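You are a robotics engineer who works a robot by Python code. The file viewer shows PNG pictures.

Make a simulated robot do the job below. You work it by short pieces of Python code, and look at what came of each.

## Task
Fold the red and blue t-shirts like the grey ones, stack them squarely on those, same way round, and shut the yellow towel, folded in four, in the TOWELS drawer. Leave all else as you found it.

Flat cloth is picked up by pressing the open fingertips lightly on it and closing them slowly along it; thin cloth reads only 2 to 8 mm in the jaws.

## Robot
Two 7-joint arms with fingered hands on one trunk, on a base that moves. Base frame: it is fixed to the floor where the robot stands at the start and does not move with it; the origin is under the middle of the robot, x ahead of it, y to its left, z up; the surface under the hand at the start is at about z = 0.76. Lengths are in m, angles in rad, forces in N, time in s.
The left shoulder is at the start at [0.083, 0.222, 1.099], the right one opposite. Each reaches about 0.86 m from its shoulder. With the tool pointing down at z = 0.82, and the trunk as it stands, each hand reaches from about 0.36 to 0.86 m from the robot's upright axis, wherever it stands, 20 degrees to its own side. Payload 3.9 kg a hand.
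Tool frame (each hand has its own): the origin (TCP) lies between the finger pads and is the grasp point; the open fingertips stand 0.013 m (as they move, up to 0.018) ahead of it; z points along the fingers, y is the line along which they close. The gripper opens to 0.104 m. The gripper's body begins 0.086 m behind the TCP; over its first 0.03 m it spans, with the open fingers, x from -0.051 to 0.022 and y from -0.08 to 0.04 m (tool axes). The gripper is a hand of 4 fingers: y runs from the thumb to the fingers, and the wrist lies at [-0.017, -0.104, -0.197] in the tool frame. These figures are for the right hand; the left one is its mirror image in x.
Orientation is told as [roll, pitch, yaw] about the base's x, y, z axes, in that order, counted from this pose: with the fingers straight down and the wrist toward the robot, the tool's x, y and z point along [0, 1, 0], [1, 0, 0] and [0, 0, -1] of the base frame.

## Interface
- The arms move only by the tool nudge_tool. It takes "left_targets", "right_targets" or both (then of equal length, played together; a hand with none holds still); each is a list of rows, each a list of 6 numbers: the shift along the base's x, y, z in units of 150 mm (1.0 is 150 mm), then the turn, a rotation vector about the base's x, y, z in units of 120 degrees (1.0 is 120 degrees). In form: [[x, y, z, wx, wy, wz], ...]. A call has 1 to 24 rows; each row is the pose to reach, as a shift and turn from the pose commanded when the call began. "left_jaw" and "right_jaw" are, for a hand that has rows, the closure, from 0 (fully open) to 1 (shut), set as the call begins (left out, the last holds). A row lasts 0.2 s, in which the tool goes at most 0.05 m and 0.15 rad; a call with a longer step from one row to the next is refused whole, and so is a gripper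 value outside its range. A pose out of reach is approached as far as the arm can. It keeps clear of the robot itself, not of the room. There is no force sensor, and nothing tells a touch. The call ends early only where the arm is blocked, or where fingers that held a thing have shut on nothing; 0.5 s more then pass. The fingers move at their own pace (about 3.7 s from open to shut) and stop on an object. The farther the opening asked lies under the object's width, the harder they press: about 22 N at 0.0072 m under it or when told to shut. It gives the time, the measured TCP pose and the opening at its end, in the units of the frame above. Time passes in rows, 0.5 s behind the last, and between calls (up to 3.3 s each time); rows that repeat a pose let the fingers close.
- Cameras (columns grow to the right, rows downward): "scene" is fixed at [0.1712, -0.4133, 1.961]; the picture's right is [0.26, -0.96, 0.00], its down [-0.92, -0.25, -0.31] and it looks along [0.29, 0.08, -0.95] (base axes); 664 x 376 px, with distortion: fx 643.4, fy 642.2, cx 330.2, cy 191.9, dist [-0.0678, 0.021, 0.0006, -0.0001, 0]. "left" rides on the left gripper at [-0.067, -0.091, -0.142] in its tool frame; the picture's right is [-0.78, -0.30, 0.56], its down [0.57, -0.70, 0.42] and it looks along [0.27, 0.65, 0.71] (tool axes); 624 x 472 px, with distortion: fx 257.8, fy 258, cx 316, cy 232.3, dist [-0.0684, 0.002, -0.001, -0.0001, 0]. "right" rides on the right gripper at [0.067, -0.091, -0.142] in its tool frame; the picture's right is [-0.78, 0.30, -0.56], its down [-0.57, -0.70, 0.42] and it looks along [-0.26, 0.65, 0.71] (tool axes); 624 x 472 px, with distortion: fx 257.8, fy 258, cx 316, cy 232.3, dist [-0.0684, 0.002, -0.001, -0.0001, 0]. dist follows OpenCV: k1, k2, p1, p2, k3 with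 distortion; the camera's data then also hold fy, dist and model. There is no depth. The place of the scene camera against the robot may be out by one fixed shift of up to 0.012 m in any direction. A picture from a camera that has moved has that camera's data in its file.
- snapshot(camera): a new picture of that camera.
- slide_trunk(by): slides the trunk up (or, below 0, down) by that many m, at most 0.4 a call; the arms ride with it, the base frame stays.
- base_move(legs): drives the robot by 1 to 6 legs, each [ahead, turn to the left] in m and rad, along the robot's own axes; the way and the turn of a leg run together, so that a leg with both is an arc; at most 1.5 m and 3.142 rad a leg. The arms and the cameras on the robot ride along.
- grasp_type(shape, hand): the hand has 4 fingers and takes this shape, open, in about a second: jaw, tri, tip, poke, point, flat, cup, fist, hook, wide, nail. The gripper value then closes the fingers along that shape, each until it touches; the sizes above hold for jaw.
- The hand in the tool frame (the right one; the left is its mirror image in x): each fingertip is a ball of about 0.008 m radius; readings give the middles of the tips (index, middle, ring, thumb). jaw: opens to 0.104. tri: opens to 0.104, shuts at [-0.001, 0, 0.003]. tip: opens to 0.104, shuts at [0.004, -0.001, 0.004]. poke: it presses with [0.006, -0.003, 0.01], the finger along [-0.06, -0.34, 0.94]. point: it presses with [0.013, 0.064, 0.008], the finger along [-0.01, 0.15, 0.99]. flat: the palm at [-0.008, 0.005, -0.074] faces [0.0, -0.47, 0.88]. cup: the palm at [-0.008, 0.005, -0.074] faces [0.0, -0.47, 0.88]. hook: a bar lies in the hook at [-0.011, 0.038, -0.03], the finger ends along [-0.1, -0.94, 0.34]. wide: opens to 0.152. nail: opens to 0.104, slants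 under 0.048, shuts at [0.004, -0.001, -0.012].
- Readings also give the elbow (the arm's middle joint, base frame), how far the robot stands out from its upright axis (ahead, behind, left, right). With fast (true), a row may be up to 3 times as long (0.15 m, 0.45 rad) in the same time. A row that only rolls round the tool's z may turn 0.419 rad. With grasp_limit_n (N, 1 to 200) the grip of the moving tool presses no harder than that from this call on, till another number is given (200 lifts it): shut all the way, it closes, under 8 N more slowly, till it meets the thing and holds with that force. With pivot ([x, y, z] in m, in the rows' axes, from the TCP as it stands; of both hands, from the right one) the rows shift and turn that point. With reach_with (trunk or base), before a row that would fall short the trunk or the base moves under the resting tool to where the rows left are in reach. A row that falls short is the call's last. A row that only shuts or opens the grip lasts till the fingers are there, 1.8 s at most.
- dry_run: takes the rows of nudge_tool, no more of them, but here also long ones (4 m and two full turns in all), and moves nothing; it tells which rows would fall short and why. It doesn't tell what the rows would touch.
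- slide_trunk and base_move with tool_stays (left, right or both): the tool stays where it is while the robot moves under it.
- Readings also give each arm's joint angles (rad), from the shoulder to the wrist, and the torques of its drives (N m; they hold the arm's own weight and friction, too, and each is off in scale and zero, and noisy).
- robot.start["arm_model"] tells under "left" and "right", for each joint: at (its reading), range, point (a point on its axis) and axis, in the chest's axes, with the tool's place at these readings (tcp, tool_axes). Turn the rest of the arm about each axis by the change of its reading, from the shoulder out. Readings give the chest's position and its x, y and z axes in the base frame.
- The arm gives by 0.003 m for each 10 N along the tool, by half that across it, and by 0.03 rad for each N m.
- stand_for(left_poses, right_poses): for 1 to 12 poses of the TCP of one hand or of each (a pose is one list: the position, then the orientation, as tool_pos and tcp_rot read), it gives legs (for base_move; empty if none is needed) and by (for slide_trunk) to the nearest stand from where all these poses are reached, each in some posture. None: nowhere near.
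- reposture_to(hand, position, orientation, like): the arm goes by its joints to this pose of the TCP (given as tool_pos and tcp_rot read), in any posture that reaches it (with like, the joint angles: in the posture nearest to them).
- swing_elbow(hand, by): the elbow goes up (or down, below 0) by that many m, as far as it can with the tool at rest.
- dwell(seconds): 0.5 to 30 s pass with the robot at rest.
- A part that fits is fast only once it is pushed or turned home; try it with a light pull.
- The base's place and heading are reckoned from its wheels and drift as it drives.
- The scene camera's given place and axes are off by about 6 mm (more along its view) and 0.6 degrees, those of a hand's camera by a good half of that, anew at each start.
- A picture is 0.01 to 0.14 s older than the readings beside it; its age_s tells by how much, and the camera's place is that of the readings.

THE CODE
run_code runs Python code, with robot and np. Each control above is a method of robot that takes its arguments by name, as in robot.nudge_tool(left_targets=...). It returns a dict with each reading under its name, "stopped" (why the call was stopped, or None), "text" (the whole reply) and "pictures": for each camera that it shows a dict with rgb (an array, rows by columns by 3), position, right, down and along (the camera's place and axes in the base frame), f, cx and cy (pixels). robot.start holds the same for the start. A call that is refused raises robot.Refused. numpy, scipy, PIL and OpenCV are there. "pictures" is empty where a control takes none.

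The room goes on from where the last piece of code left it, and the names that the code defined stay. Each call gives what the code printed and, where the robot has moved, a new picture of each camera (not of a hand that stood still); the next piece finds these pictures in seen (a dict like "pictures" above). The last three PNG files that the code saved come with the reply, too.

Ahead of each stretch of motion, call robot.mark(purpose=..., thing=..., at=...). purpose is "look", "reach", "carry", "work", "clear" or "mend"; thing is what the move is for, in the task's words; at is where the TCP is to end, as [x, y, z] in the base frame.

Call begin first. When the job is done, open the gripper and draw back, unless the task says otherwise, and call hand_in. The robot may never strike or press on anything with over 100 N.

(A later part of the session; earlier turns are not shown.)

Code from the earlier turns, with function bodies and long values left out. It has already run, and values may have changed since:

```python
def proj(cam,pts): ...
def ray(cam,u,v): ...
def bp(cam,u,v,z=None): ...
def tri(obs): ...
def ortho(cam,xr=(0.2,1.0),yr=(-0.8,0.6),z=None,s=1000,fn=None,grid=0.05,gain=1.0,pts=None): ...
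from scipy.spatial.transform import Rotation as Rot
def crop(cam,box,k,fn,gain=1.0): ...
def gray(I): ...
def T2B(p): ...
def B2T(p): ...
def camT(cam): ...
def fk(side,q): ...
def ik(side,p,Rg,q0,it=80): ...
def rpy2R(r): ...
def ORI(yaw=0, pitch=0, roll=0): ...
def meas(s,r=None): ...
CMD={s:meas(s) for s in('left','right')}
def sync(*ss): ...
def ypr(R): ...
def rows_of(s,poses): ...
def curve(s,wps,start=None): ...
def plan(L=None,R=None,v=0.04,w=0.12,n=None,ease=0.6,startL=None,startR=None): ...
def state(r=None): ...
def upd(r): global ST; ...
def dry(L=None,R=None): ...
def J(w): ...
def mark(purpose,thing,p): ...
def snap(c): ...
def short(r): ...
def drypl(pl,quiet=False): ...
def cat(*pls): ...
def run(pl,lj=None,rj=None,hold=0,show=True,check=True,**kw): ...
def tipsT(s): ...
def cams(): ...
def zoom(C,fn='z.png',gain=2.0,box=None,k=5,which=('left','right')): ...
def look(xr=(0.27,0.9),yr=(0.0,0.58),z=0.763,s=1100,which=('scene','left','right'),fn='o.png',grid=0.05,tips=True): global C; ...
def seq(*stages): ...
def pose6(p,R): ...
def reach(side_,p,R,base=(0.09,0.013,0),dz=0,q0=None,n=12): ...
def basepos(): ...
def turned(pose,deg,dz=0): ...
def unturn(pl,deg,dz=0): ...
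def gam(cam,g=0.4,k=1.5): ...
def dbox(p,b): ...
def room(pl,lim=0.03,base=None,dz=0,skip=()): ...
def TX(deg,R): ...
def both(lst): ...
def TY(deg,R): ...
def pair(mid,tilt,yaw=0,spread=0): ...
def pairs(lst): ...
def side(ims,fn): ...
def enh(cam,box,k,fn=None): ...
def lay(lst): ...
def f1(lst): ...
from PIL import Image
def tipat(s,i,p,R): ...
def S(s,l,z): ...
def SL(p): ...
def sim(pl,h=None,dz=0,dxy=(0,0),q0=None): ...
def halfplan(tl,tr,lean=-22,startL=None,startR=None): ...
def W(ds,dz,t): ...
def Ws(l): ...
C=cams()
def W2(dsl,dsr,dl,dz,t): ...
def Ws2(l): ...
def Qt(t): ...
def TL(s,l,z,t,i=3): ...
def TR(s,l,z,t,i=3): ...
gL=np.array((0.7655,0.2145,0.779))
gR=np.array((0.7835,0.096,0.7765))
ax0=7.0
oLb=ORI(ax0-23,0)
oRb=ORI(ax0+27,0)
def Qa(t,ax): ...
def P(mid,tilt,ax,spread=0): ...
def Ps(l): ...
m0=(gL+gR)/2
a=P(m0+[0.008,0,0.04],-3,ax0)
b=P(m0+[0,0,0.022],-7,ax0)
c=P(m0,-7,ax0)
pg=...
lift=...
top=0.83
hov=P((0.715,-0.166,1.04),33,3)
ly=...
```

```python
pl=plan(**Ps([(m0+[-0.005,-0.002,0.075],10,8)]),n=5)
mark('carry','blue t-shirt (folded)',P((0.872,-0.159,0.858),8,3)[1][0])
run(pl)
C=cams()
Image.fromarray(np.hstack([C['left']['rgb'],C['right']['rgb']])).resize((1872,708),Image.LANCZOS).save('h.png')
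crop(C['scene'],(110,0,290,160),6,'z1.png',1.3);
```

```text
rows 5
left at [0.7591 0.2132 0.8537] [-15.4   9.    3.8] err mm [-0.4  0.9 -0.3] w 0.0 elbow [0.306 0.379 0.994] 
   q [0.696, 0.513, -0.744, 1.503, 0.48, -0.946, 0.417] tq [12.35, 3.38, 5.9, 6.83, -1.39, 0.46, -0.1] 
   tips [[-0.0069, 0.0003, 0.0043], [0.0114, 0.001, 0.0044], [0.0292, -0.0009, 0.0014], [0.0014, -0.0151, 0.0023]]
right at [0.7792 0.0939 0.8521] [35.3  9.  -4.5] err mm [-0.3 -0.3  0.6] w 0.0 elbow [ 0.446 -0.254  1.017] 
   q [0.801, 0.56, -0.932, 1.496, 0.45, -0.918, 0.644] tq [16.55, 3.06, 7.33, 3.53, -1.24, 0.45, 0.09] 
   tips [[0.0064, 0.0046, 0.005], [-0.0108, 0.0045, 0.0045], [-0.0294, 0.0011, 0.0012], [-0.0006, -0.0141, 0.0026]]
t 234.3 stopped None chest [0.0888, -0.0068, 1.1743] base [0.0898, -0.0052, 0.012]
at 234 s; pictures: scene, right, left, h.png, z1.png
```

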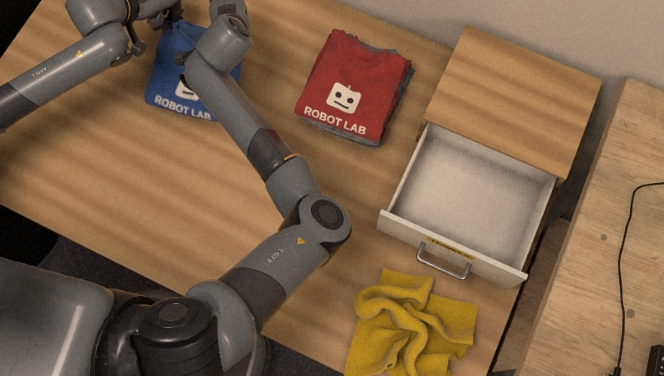

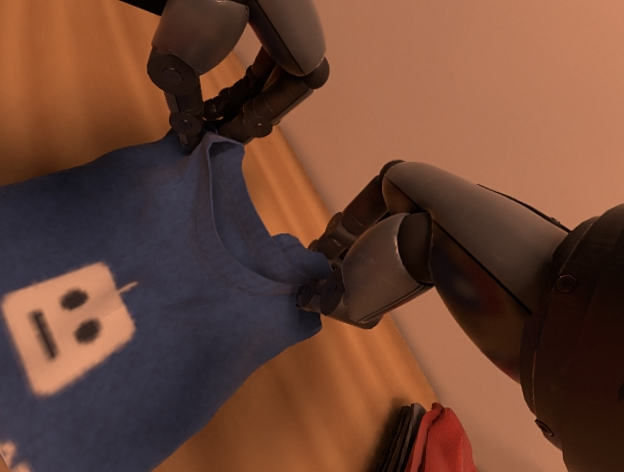

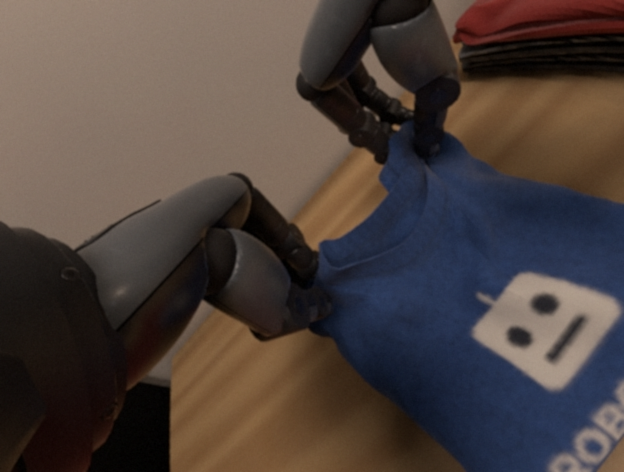

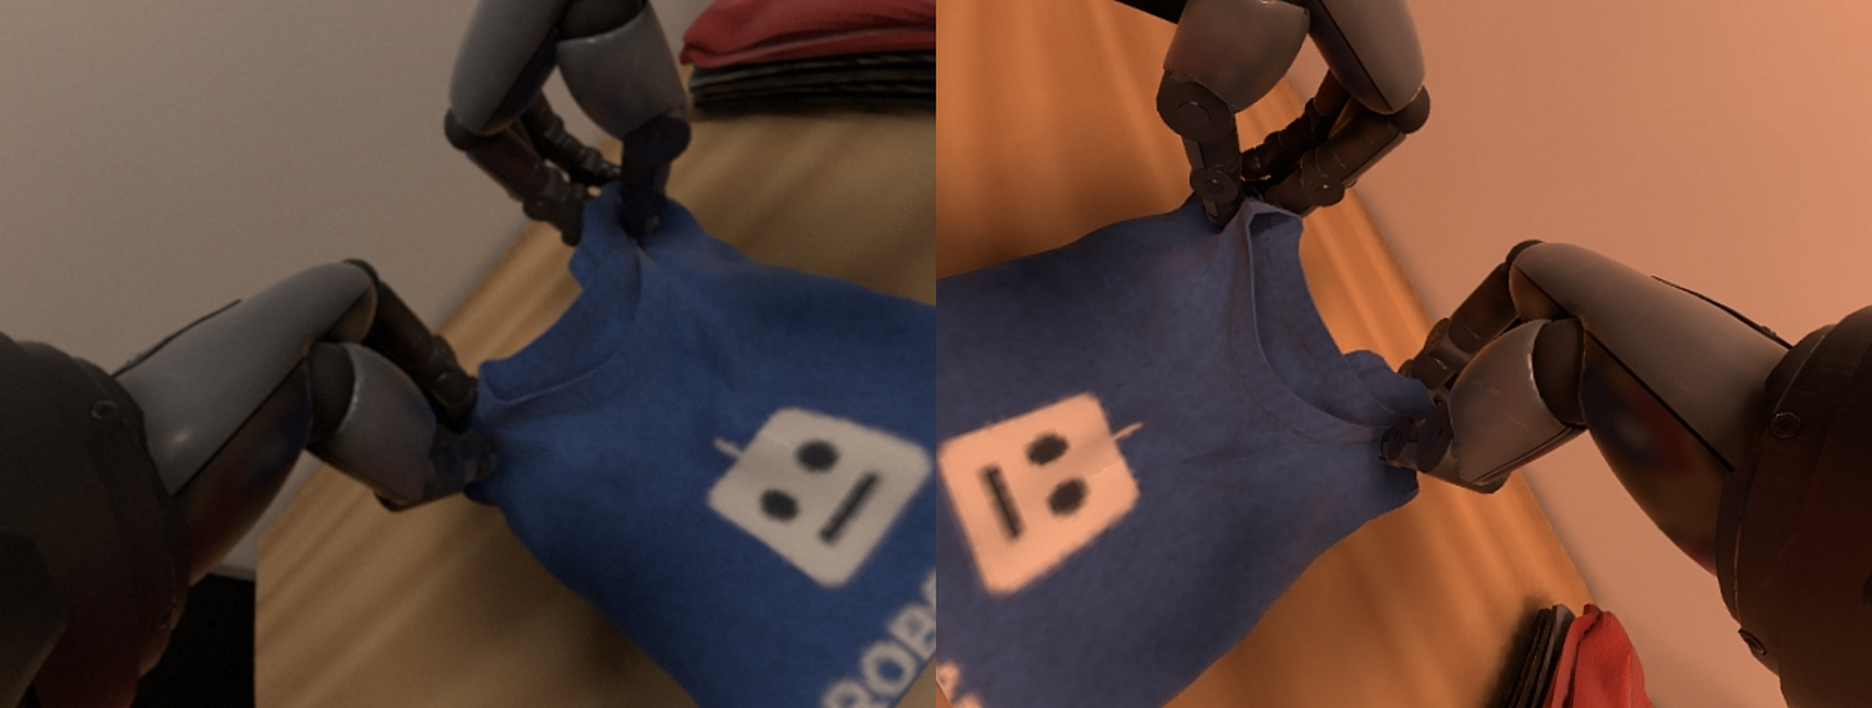

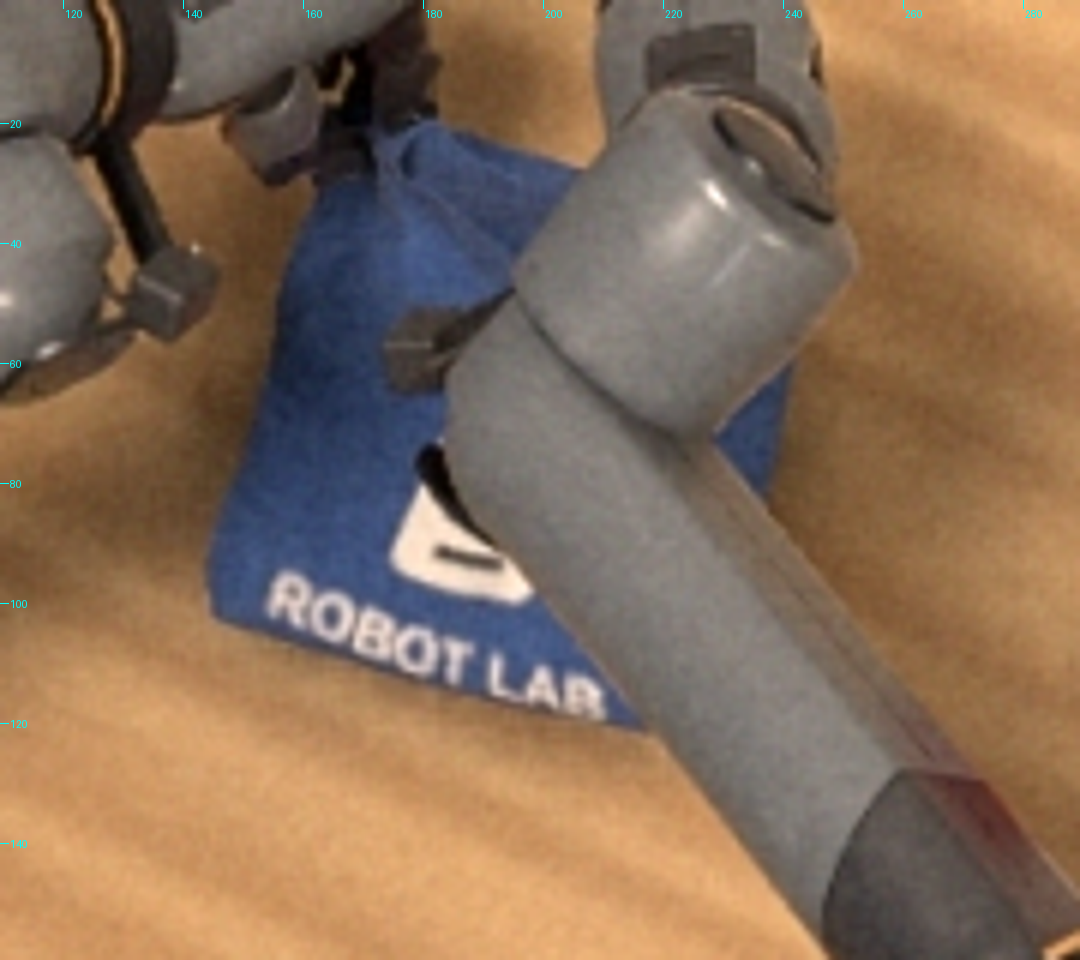

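```python
pl=plan(**Ps([((0.757,0.135,0.95),24,12),((0.745,0.09,1.025),32,16),((0.739,0.019,1.045),33,19.5)]),v=0.03)
room(pl,skip=('table',),lim=0.04)
run(pl)
C=cams()
Image.fromarray(np.hstack([C['left']['rgb'],C['right']['rgb']])).resize((1872,708),Image.LANCZOS).save('h.png')
```

```text
rows 11
left at [0.7174 0.0756 1.0455] [-7.4 30.  14.4] err mm [-0.   0.7 -0.7] w 0.0 elbow [0.343 0.309 0.995] 
   q [0.81, 0.271, -0.85, 1.808, -0.192, -1.395, 0.806] tq [10.99, -0.74, 5.23, 6.57, -1.86, 0.34, 0.05] 
   tips [[-0.0071, 0.0018, 0.0031], [0.0114, 0.001, 0.0044], [0.0292, -0.0009, 0.0014], [0.0012, -0.0141, 0.0022]]
right at [ 0.7609 -0.037   1.0434] [ 50.6  29.  -16.3] err mm [ 0.3 -0.1 -0.3] w 0.0 elbow [ 0.384 -0.413  1.098] 
   q [0.59, 1.189, -0.628, 2.08, 0.609, -0.641, 0.496] tq [12.82, 7.47, 8.89, 1.36, -1.25, 0.6, 0.1] 
   tips [[0.0071, 0.0061, 0.0055], [-0.0112, 0.0059, 0.0049], [-0.0294, 0.0011, 0.0012], [-0.0003, -0.0135, 0.003]]
t 237.6 stopped None chest [0.0888, -0.0067, 1.1741] base [0.0898, -0.0052, 0.012]
at 238 s; pictures: scene, right, left, h.png
```

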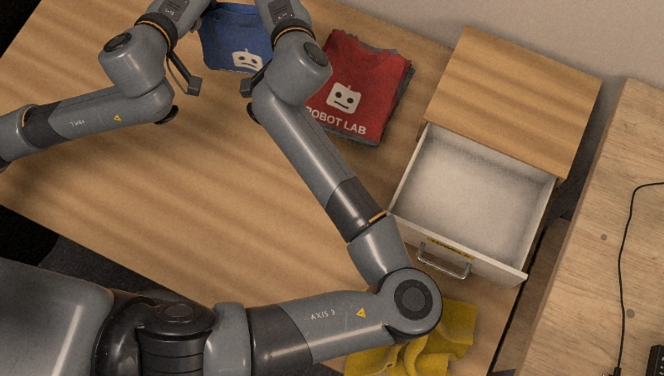

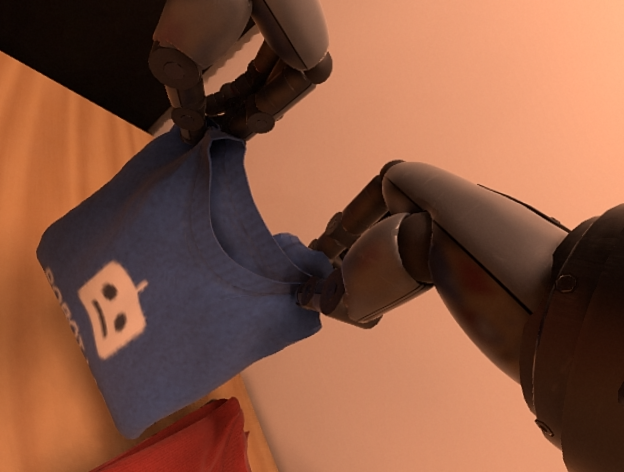

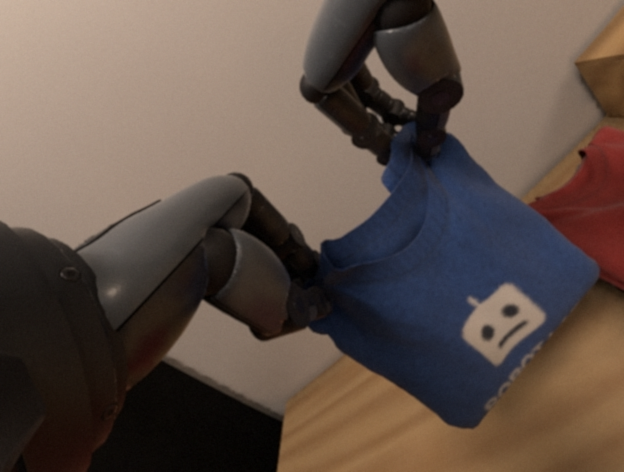

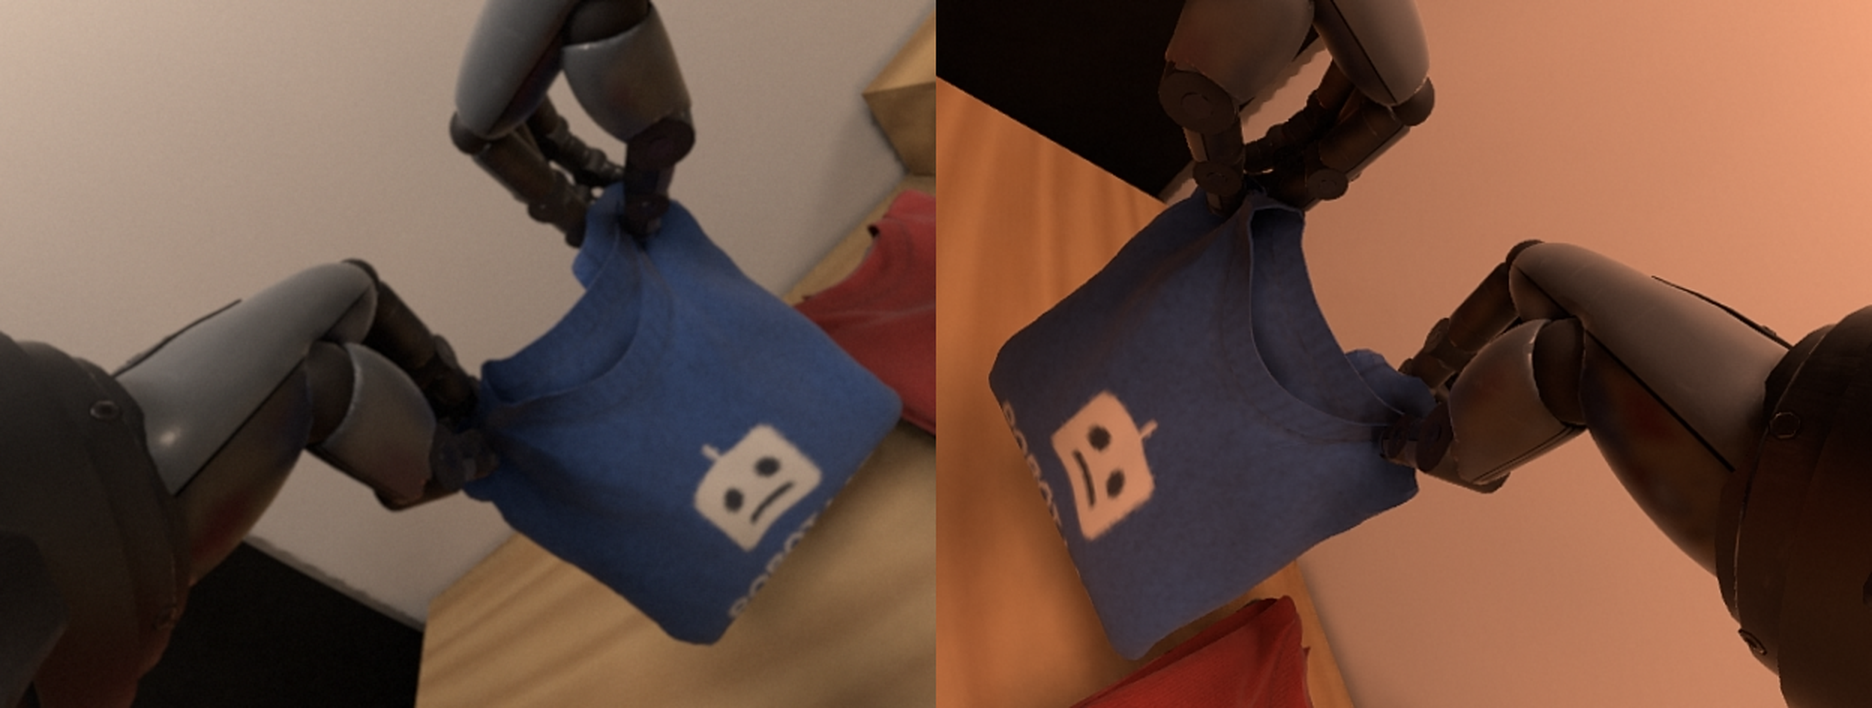

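```python
Lc,Rc=C['left'],C['right']
mid=(CMD['left'][0]+CMD['right'][0])/2
Qi=Rot.from_euler('z',-19.5,degrees=True).as_matrix()
for nme,a,b in [('botL',(472,428),(36.5,254)),('botR',(599,272),(131,438))]:
    p,e=tri([(Lc,*a),(Rc,*b)]);print(nme,p.round(4),(Qi@(p-mid)).round(4),e)
crop(C['scene'],(180,0,430,170),6,'z1.png',1.3)
ortho(C['scene'],xr=(0.65,0.95),yr=(-0.32,0.0),z=0.825,s=3000,gain=1.4,fn='z2.png',grid=0.02);
```

```text
botL [0.684  0.0884 0.8686] [-0.0287  0.0838 -0.1764] [array([6. , 4.4]), array([ 6.6, -3.1])]
botR [ 0.7389 -0.0694  0.854 ] [-0.0296 -0.0832 -0.191 ] [array([4.5, 1.5]), array([ 3.7, -3.4])]
at 238 s; pictures: z1.png, z2.png
```

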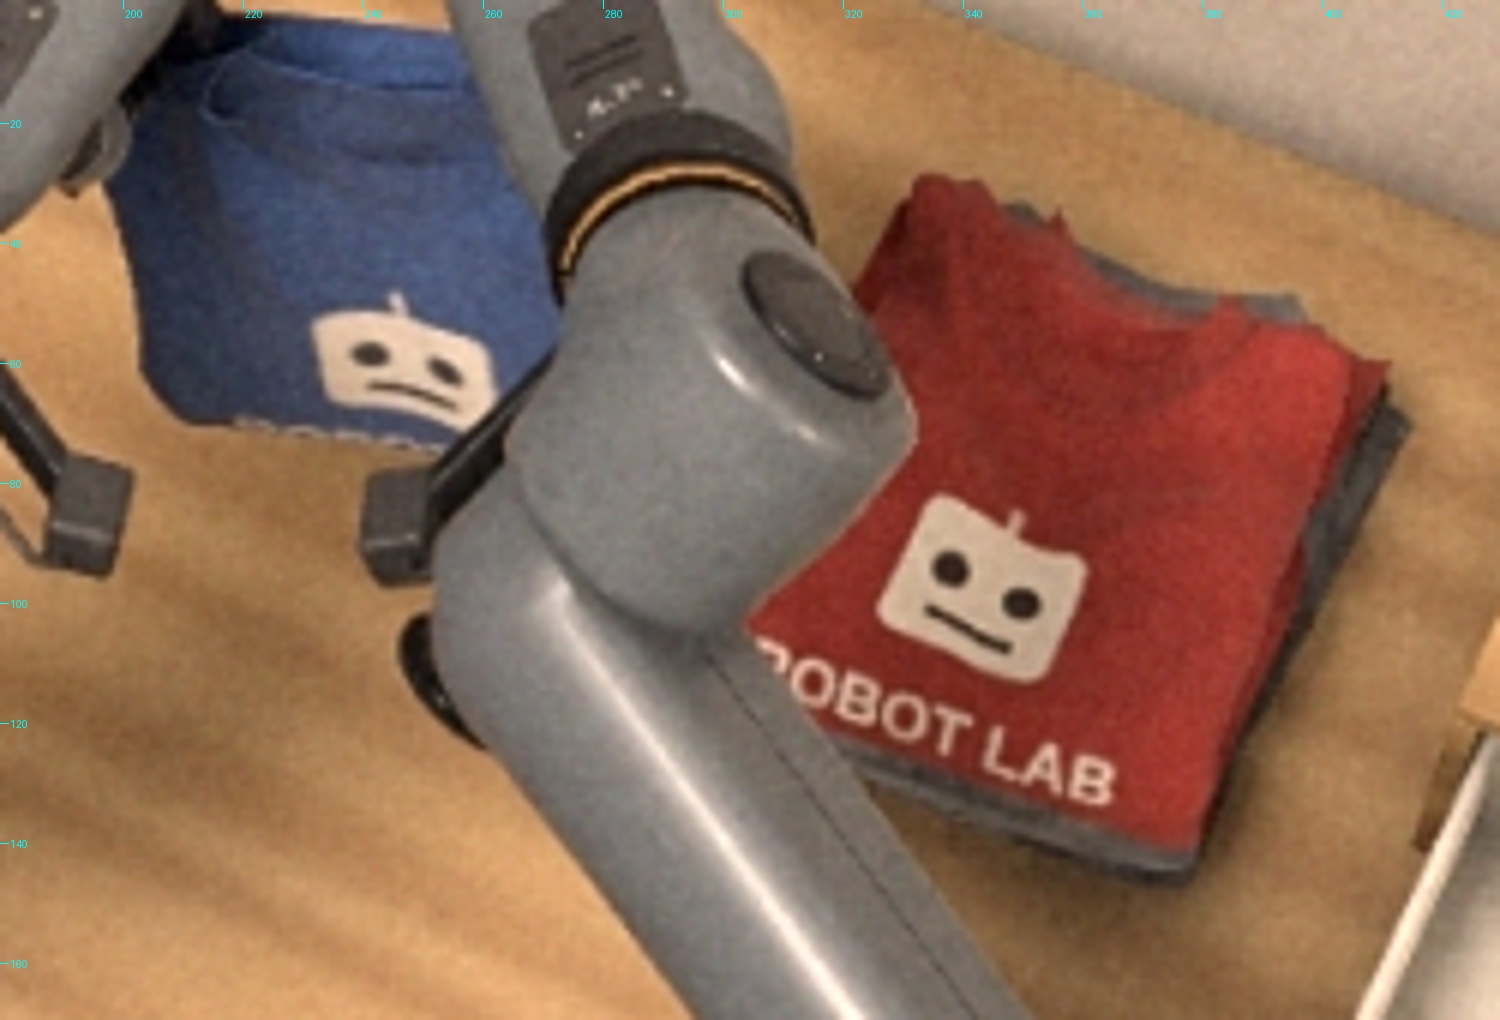

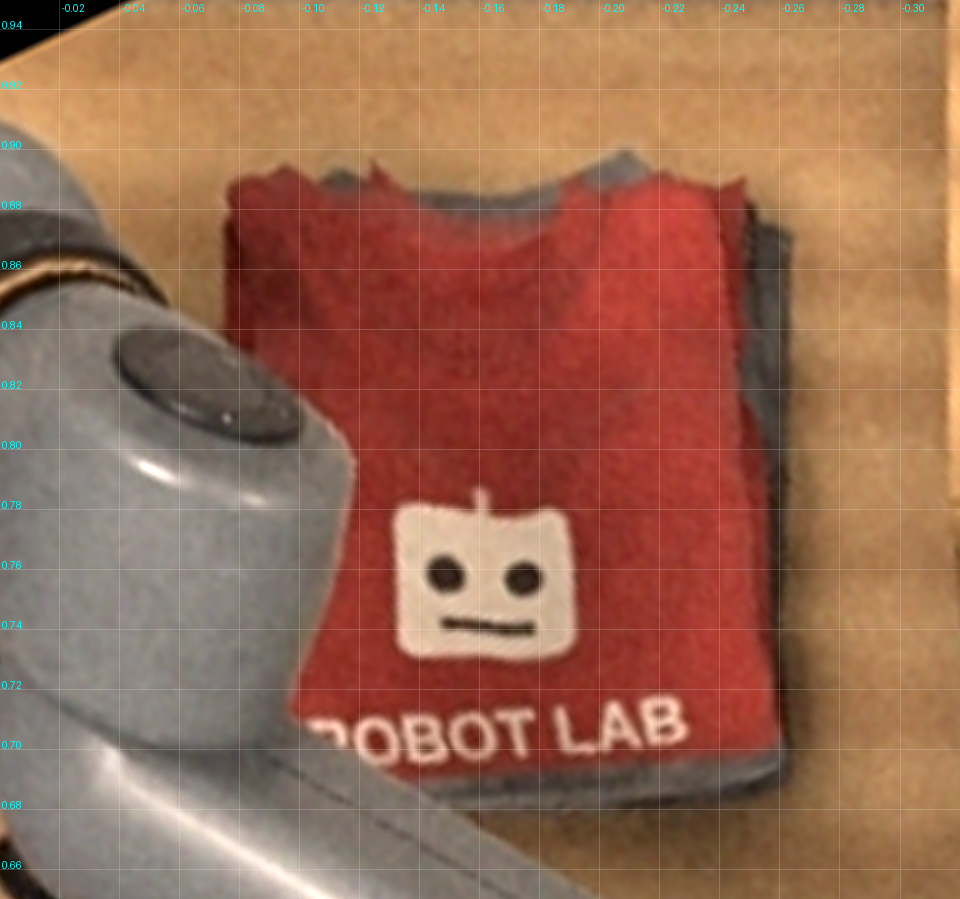

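```python
r=upd(robot.base_move(legs=[[0,float(np.radians(-16.5))]]));sync();state();print(basepos())
C=cams();Lc,Rc=C['left'],C['right']
mid=(CMD['left'][0]+CMD['right'][0])/2;print(mid,CMD['left'][0]-CMD['right'][0],gL-gR)
Image.fromarray(np.hstack([C['left']['rgb'],C['right']['rgb']])).resize((1872,708),Image.LANCZOS).save('h.png')
crop(C['scene'],(240,0,490,170),6,'z1.png',1.3);
```

```text
left at [ 0.7088 -0.1093  1.0458] [-24.1  30.   14.4] err mm [0. 0. 0.] w 0.0 elbow [0.418 0.223 0.994] 
   q [0.808, 0.271, -0.85, 1.81, -0.194, -1.396, 0.806] tq [10.54, -0.3, 5.28, 6.66, -1.85, 0.31, 0.01] 
   tips [[-0.0071, 0.0018, 0.0031], [0.0114, 0.001, 0.0044], [0.0292, -0.0009, 0.0014], [0.0012, -0.0141, 0.0022]]
right at [ 0.719  -0.2295  1.0439] [ 33.9  29.  -16.3] err mm [0. 0. 0.] w 0.0 elbow [ 0.25  -0.481  1.098] 
   q [0.59, 1.189, -0.627, 2.08, 0.613, -0.641, 0.494] tq [12.59, 7.82, 9.24, 1.51, -1.21, 0.7, 0.11] 
   tips [[0.0071, 0.0061, 0.0055], [-0.0112, 0.0059, 0.0049], [-0.0294, 0.0011, 0.0012], [-0.0011, -0.0126, 0.0027]]
t 239.7 stopped None chest [0.0884, -0.0076, 1.174] base [0.0877, -0.0057, -0.278]
(array([0.08734052, 0.00976799, 0.        ]), np.float64(-5.828226704636887))
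[ 0.71391663 -0.16937759  1.04485   ] [-0.01013356  0.1201854   0.0019    ] [-0.018   0.1185  0.0025]
at 240 s; pictures: scene, right, left, h.png, z1.png
```

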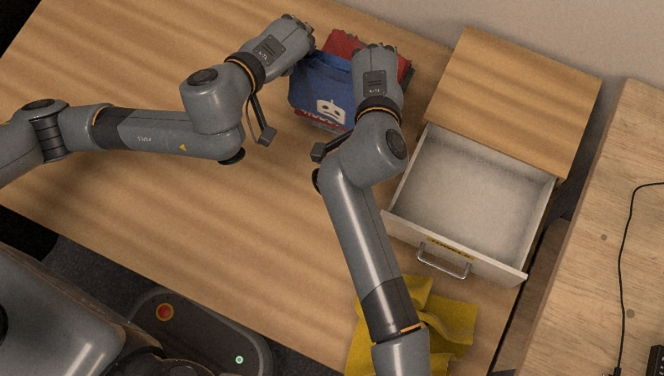

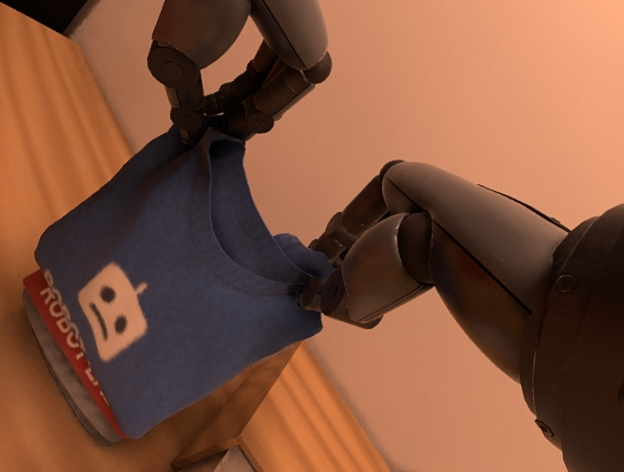

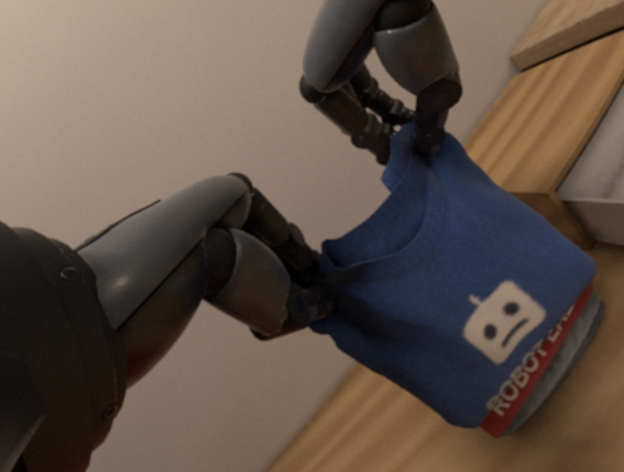

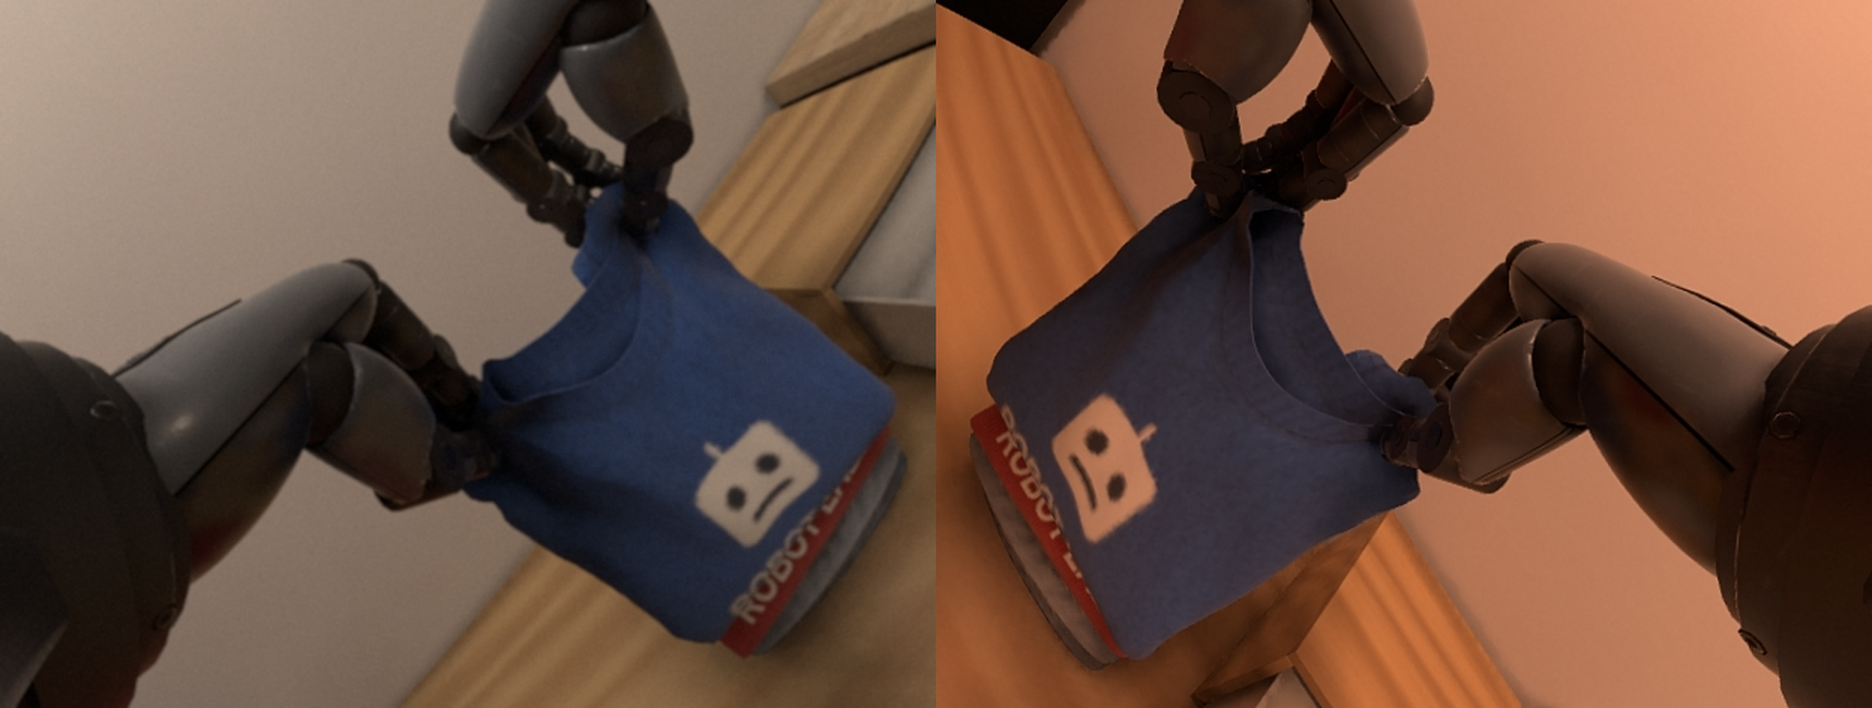

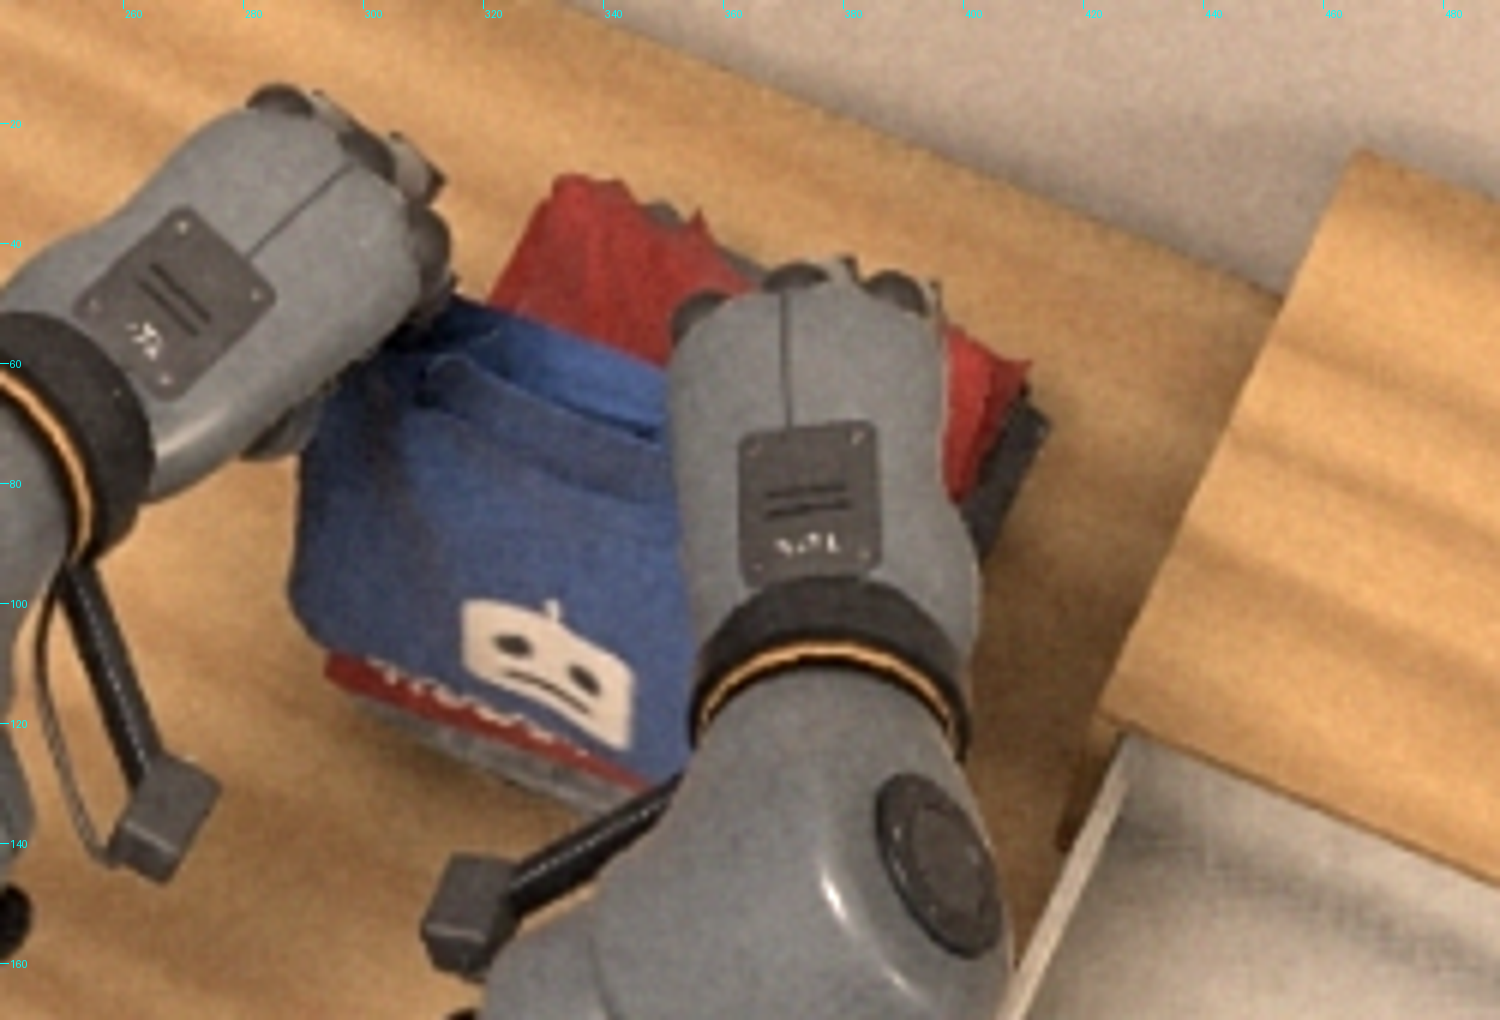

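```python
crop(Lc,(440,220,624,450),5,'z1.png',1.8);crop(Rc,(0,220,184,460),5,'z2.png',2.0)
for nme,a,b in [('botL',(470,426),(35,256)),('botR',(595,272),(131,439)),('redL',(498,438),(22.5,280)),('redR',(594,290),(124,439))]:
    p,e=tri([(Lc,*a),(Rc,*b)]);print(nme,p.round(4),e)
```

```text
botL [ 0.6813 -0.0873  0.8691] [array([7.7, 5.1]), array([ 8. , -4.2])]
botR [ 0.6915 -0.2542  0.8511] [array([5.7, 1.7]), array([ 4.5, -4.5])]
redL [ 0.6847 -0.0886  0.8269] [array([4.8, 3.5]), array([ 5.2, -2.5])]
redR [ 0.7146 -0.2576  0.799 ] [array([4.4, 1.5]), array([ 3.5, -3.4])]
at 240 s; pictures: z1.png, z2.png
```

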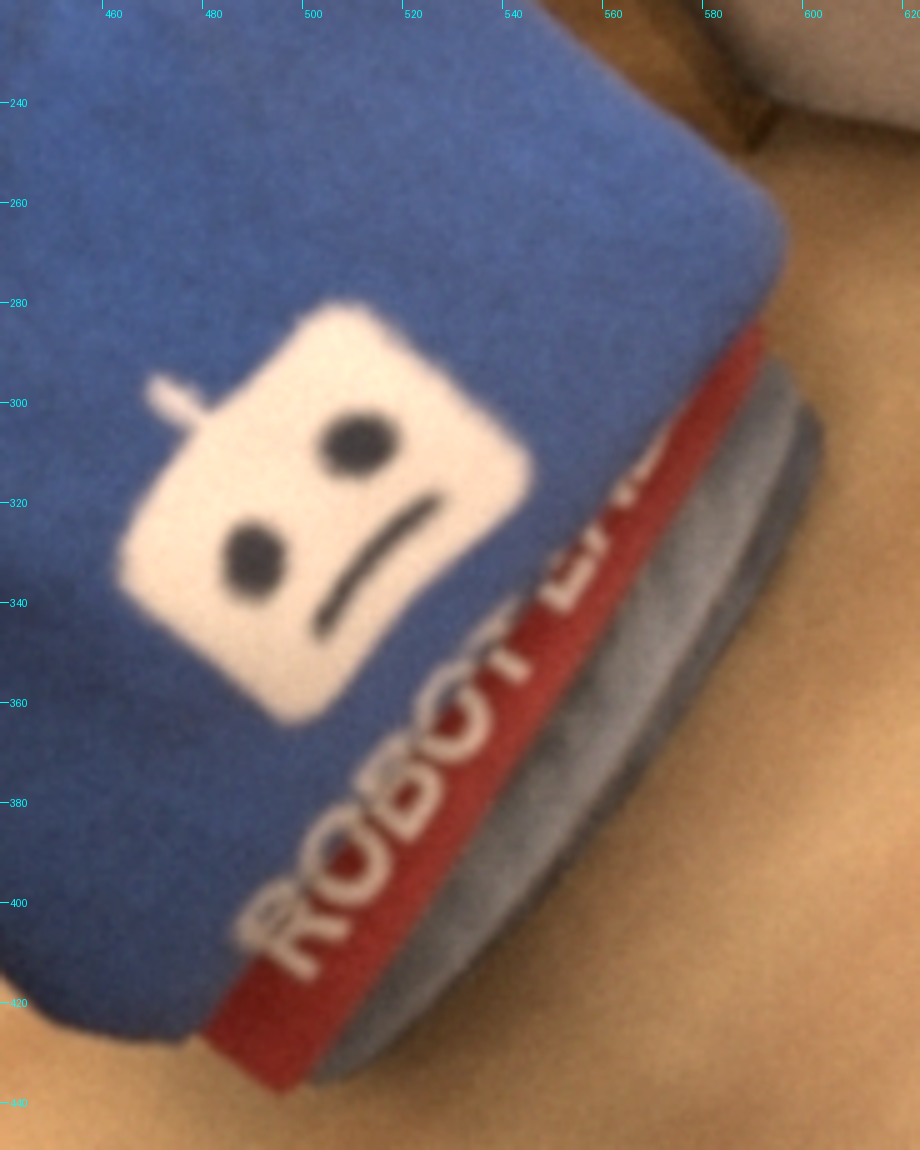

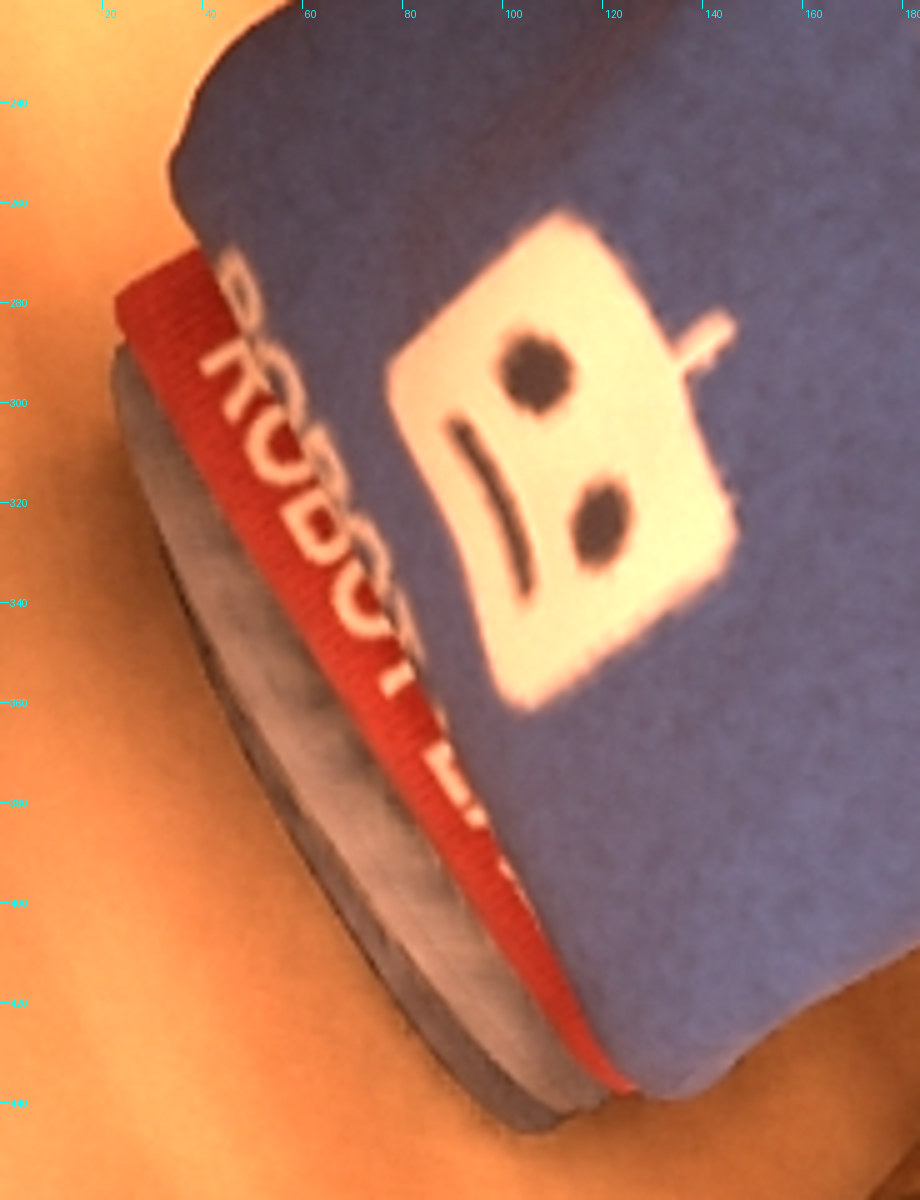

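```python
top=0.83
ly=plan(**Ps([((0.724,-0.168,top+0.176),33,3),((0.768,-0.166,top+0.144),28,3),((0.825,-0.163,top+0.091),20,3),((0.86,-0.161,top+0.046),12,3),((0.871,-0.160,top+0.028),8,3)]),v=0.022)
room(ly,skip=('table',),lim=0.03)
mark('carry','blue t-shirt (folded)',ly['right'][-1][0])
run(ly)
look(xr=(0.63,0.97),yr=(-0.32,0.0),z=0.835,s=2000)
Image.fromarray(np.hstack([C['left']['rgb'],C['right']['rgb']])).resize((1872,708),Image.LANCZOS).save('h.png')
crop(C['scene'],(240,0,490,170),6,'z1.png',1.3);
```

```text
rows 14
left at [ 0.8667 -0.1     0.8593] [-20.1   7.4   3.2] err mm [0.5 0.3 0. ] w 0.0 elbow [0.451 0.135 1.068] 
   q [1.148, 0.065, -0.866, 0.648, 0.438, -0.812, 0.635] tq [13.97, 3.61, 2.24, 5.91, -1.52, 0.34, 0.04] 
   tips [[-0.0063, 0.0013, 0.0041], [0.0114, 0.001, 0.0044], [0.0292, -0.0009, 0.0014], [0.0012, -0.0141, 0.0022]]
right at [ 0.8758 -0.2193  0.8571] [30.5  7.3 -3.8] err mm [-0.   0.4  0.4] w 0.0 elbow [ 0.42  -0.302  1.1  ] 
   q [1.166, 0.483, -0.984, 0.721, 1.386, -0.695, -0.34] tq [18.99, 6.84, 4.34, 1.86, -0.9, 0.77, 0.11] 
   tips [[0.0071, 0.0061, 0.0055], [-0.0118, 0.005, 0.0054], [-0.0294, 0.0011, 0.0012], [-0.0011, -0.0126, 0.0027]]
t 243.2 stopped None chest [0.0889, -0.0067, 1.1735] base [0.0877, -0.0057, -0.278]
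at 243 s; pictures: scene, right, left, o.png, h.png, z1.png
```

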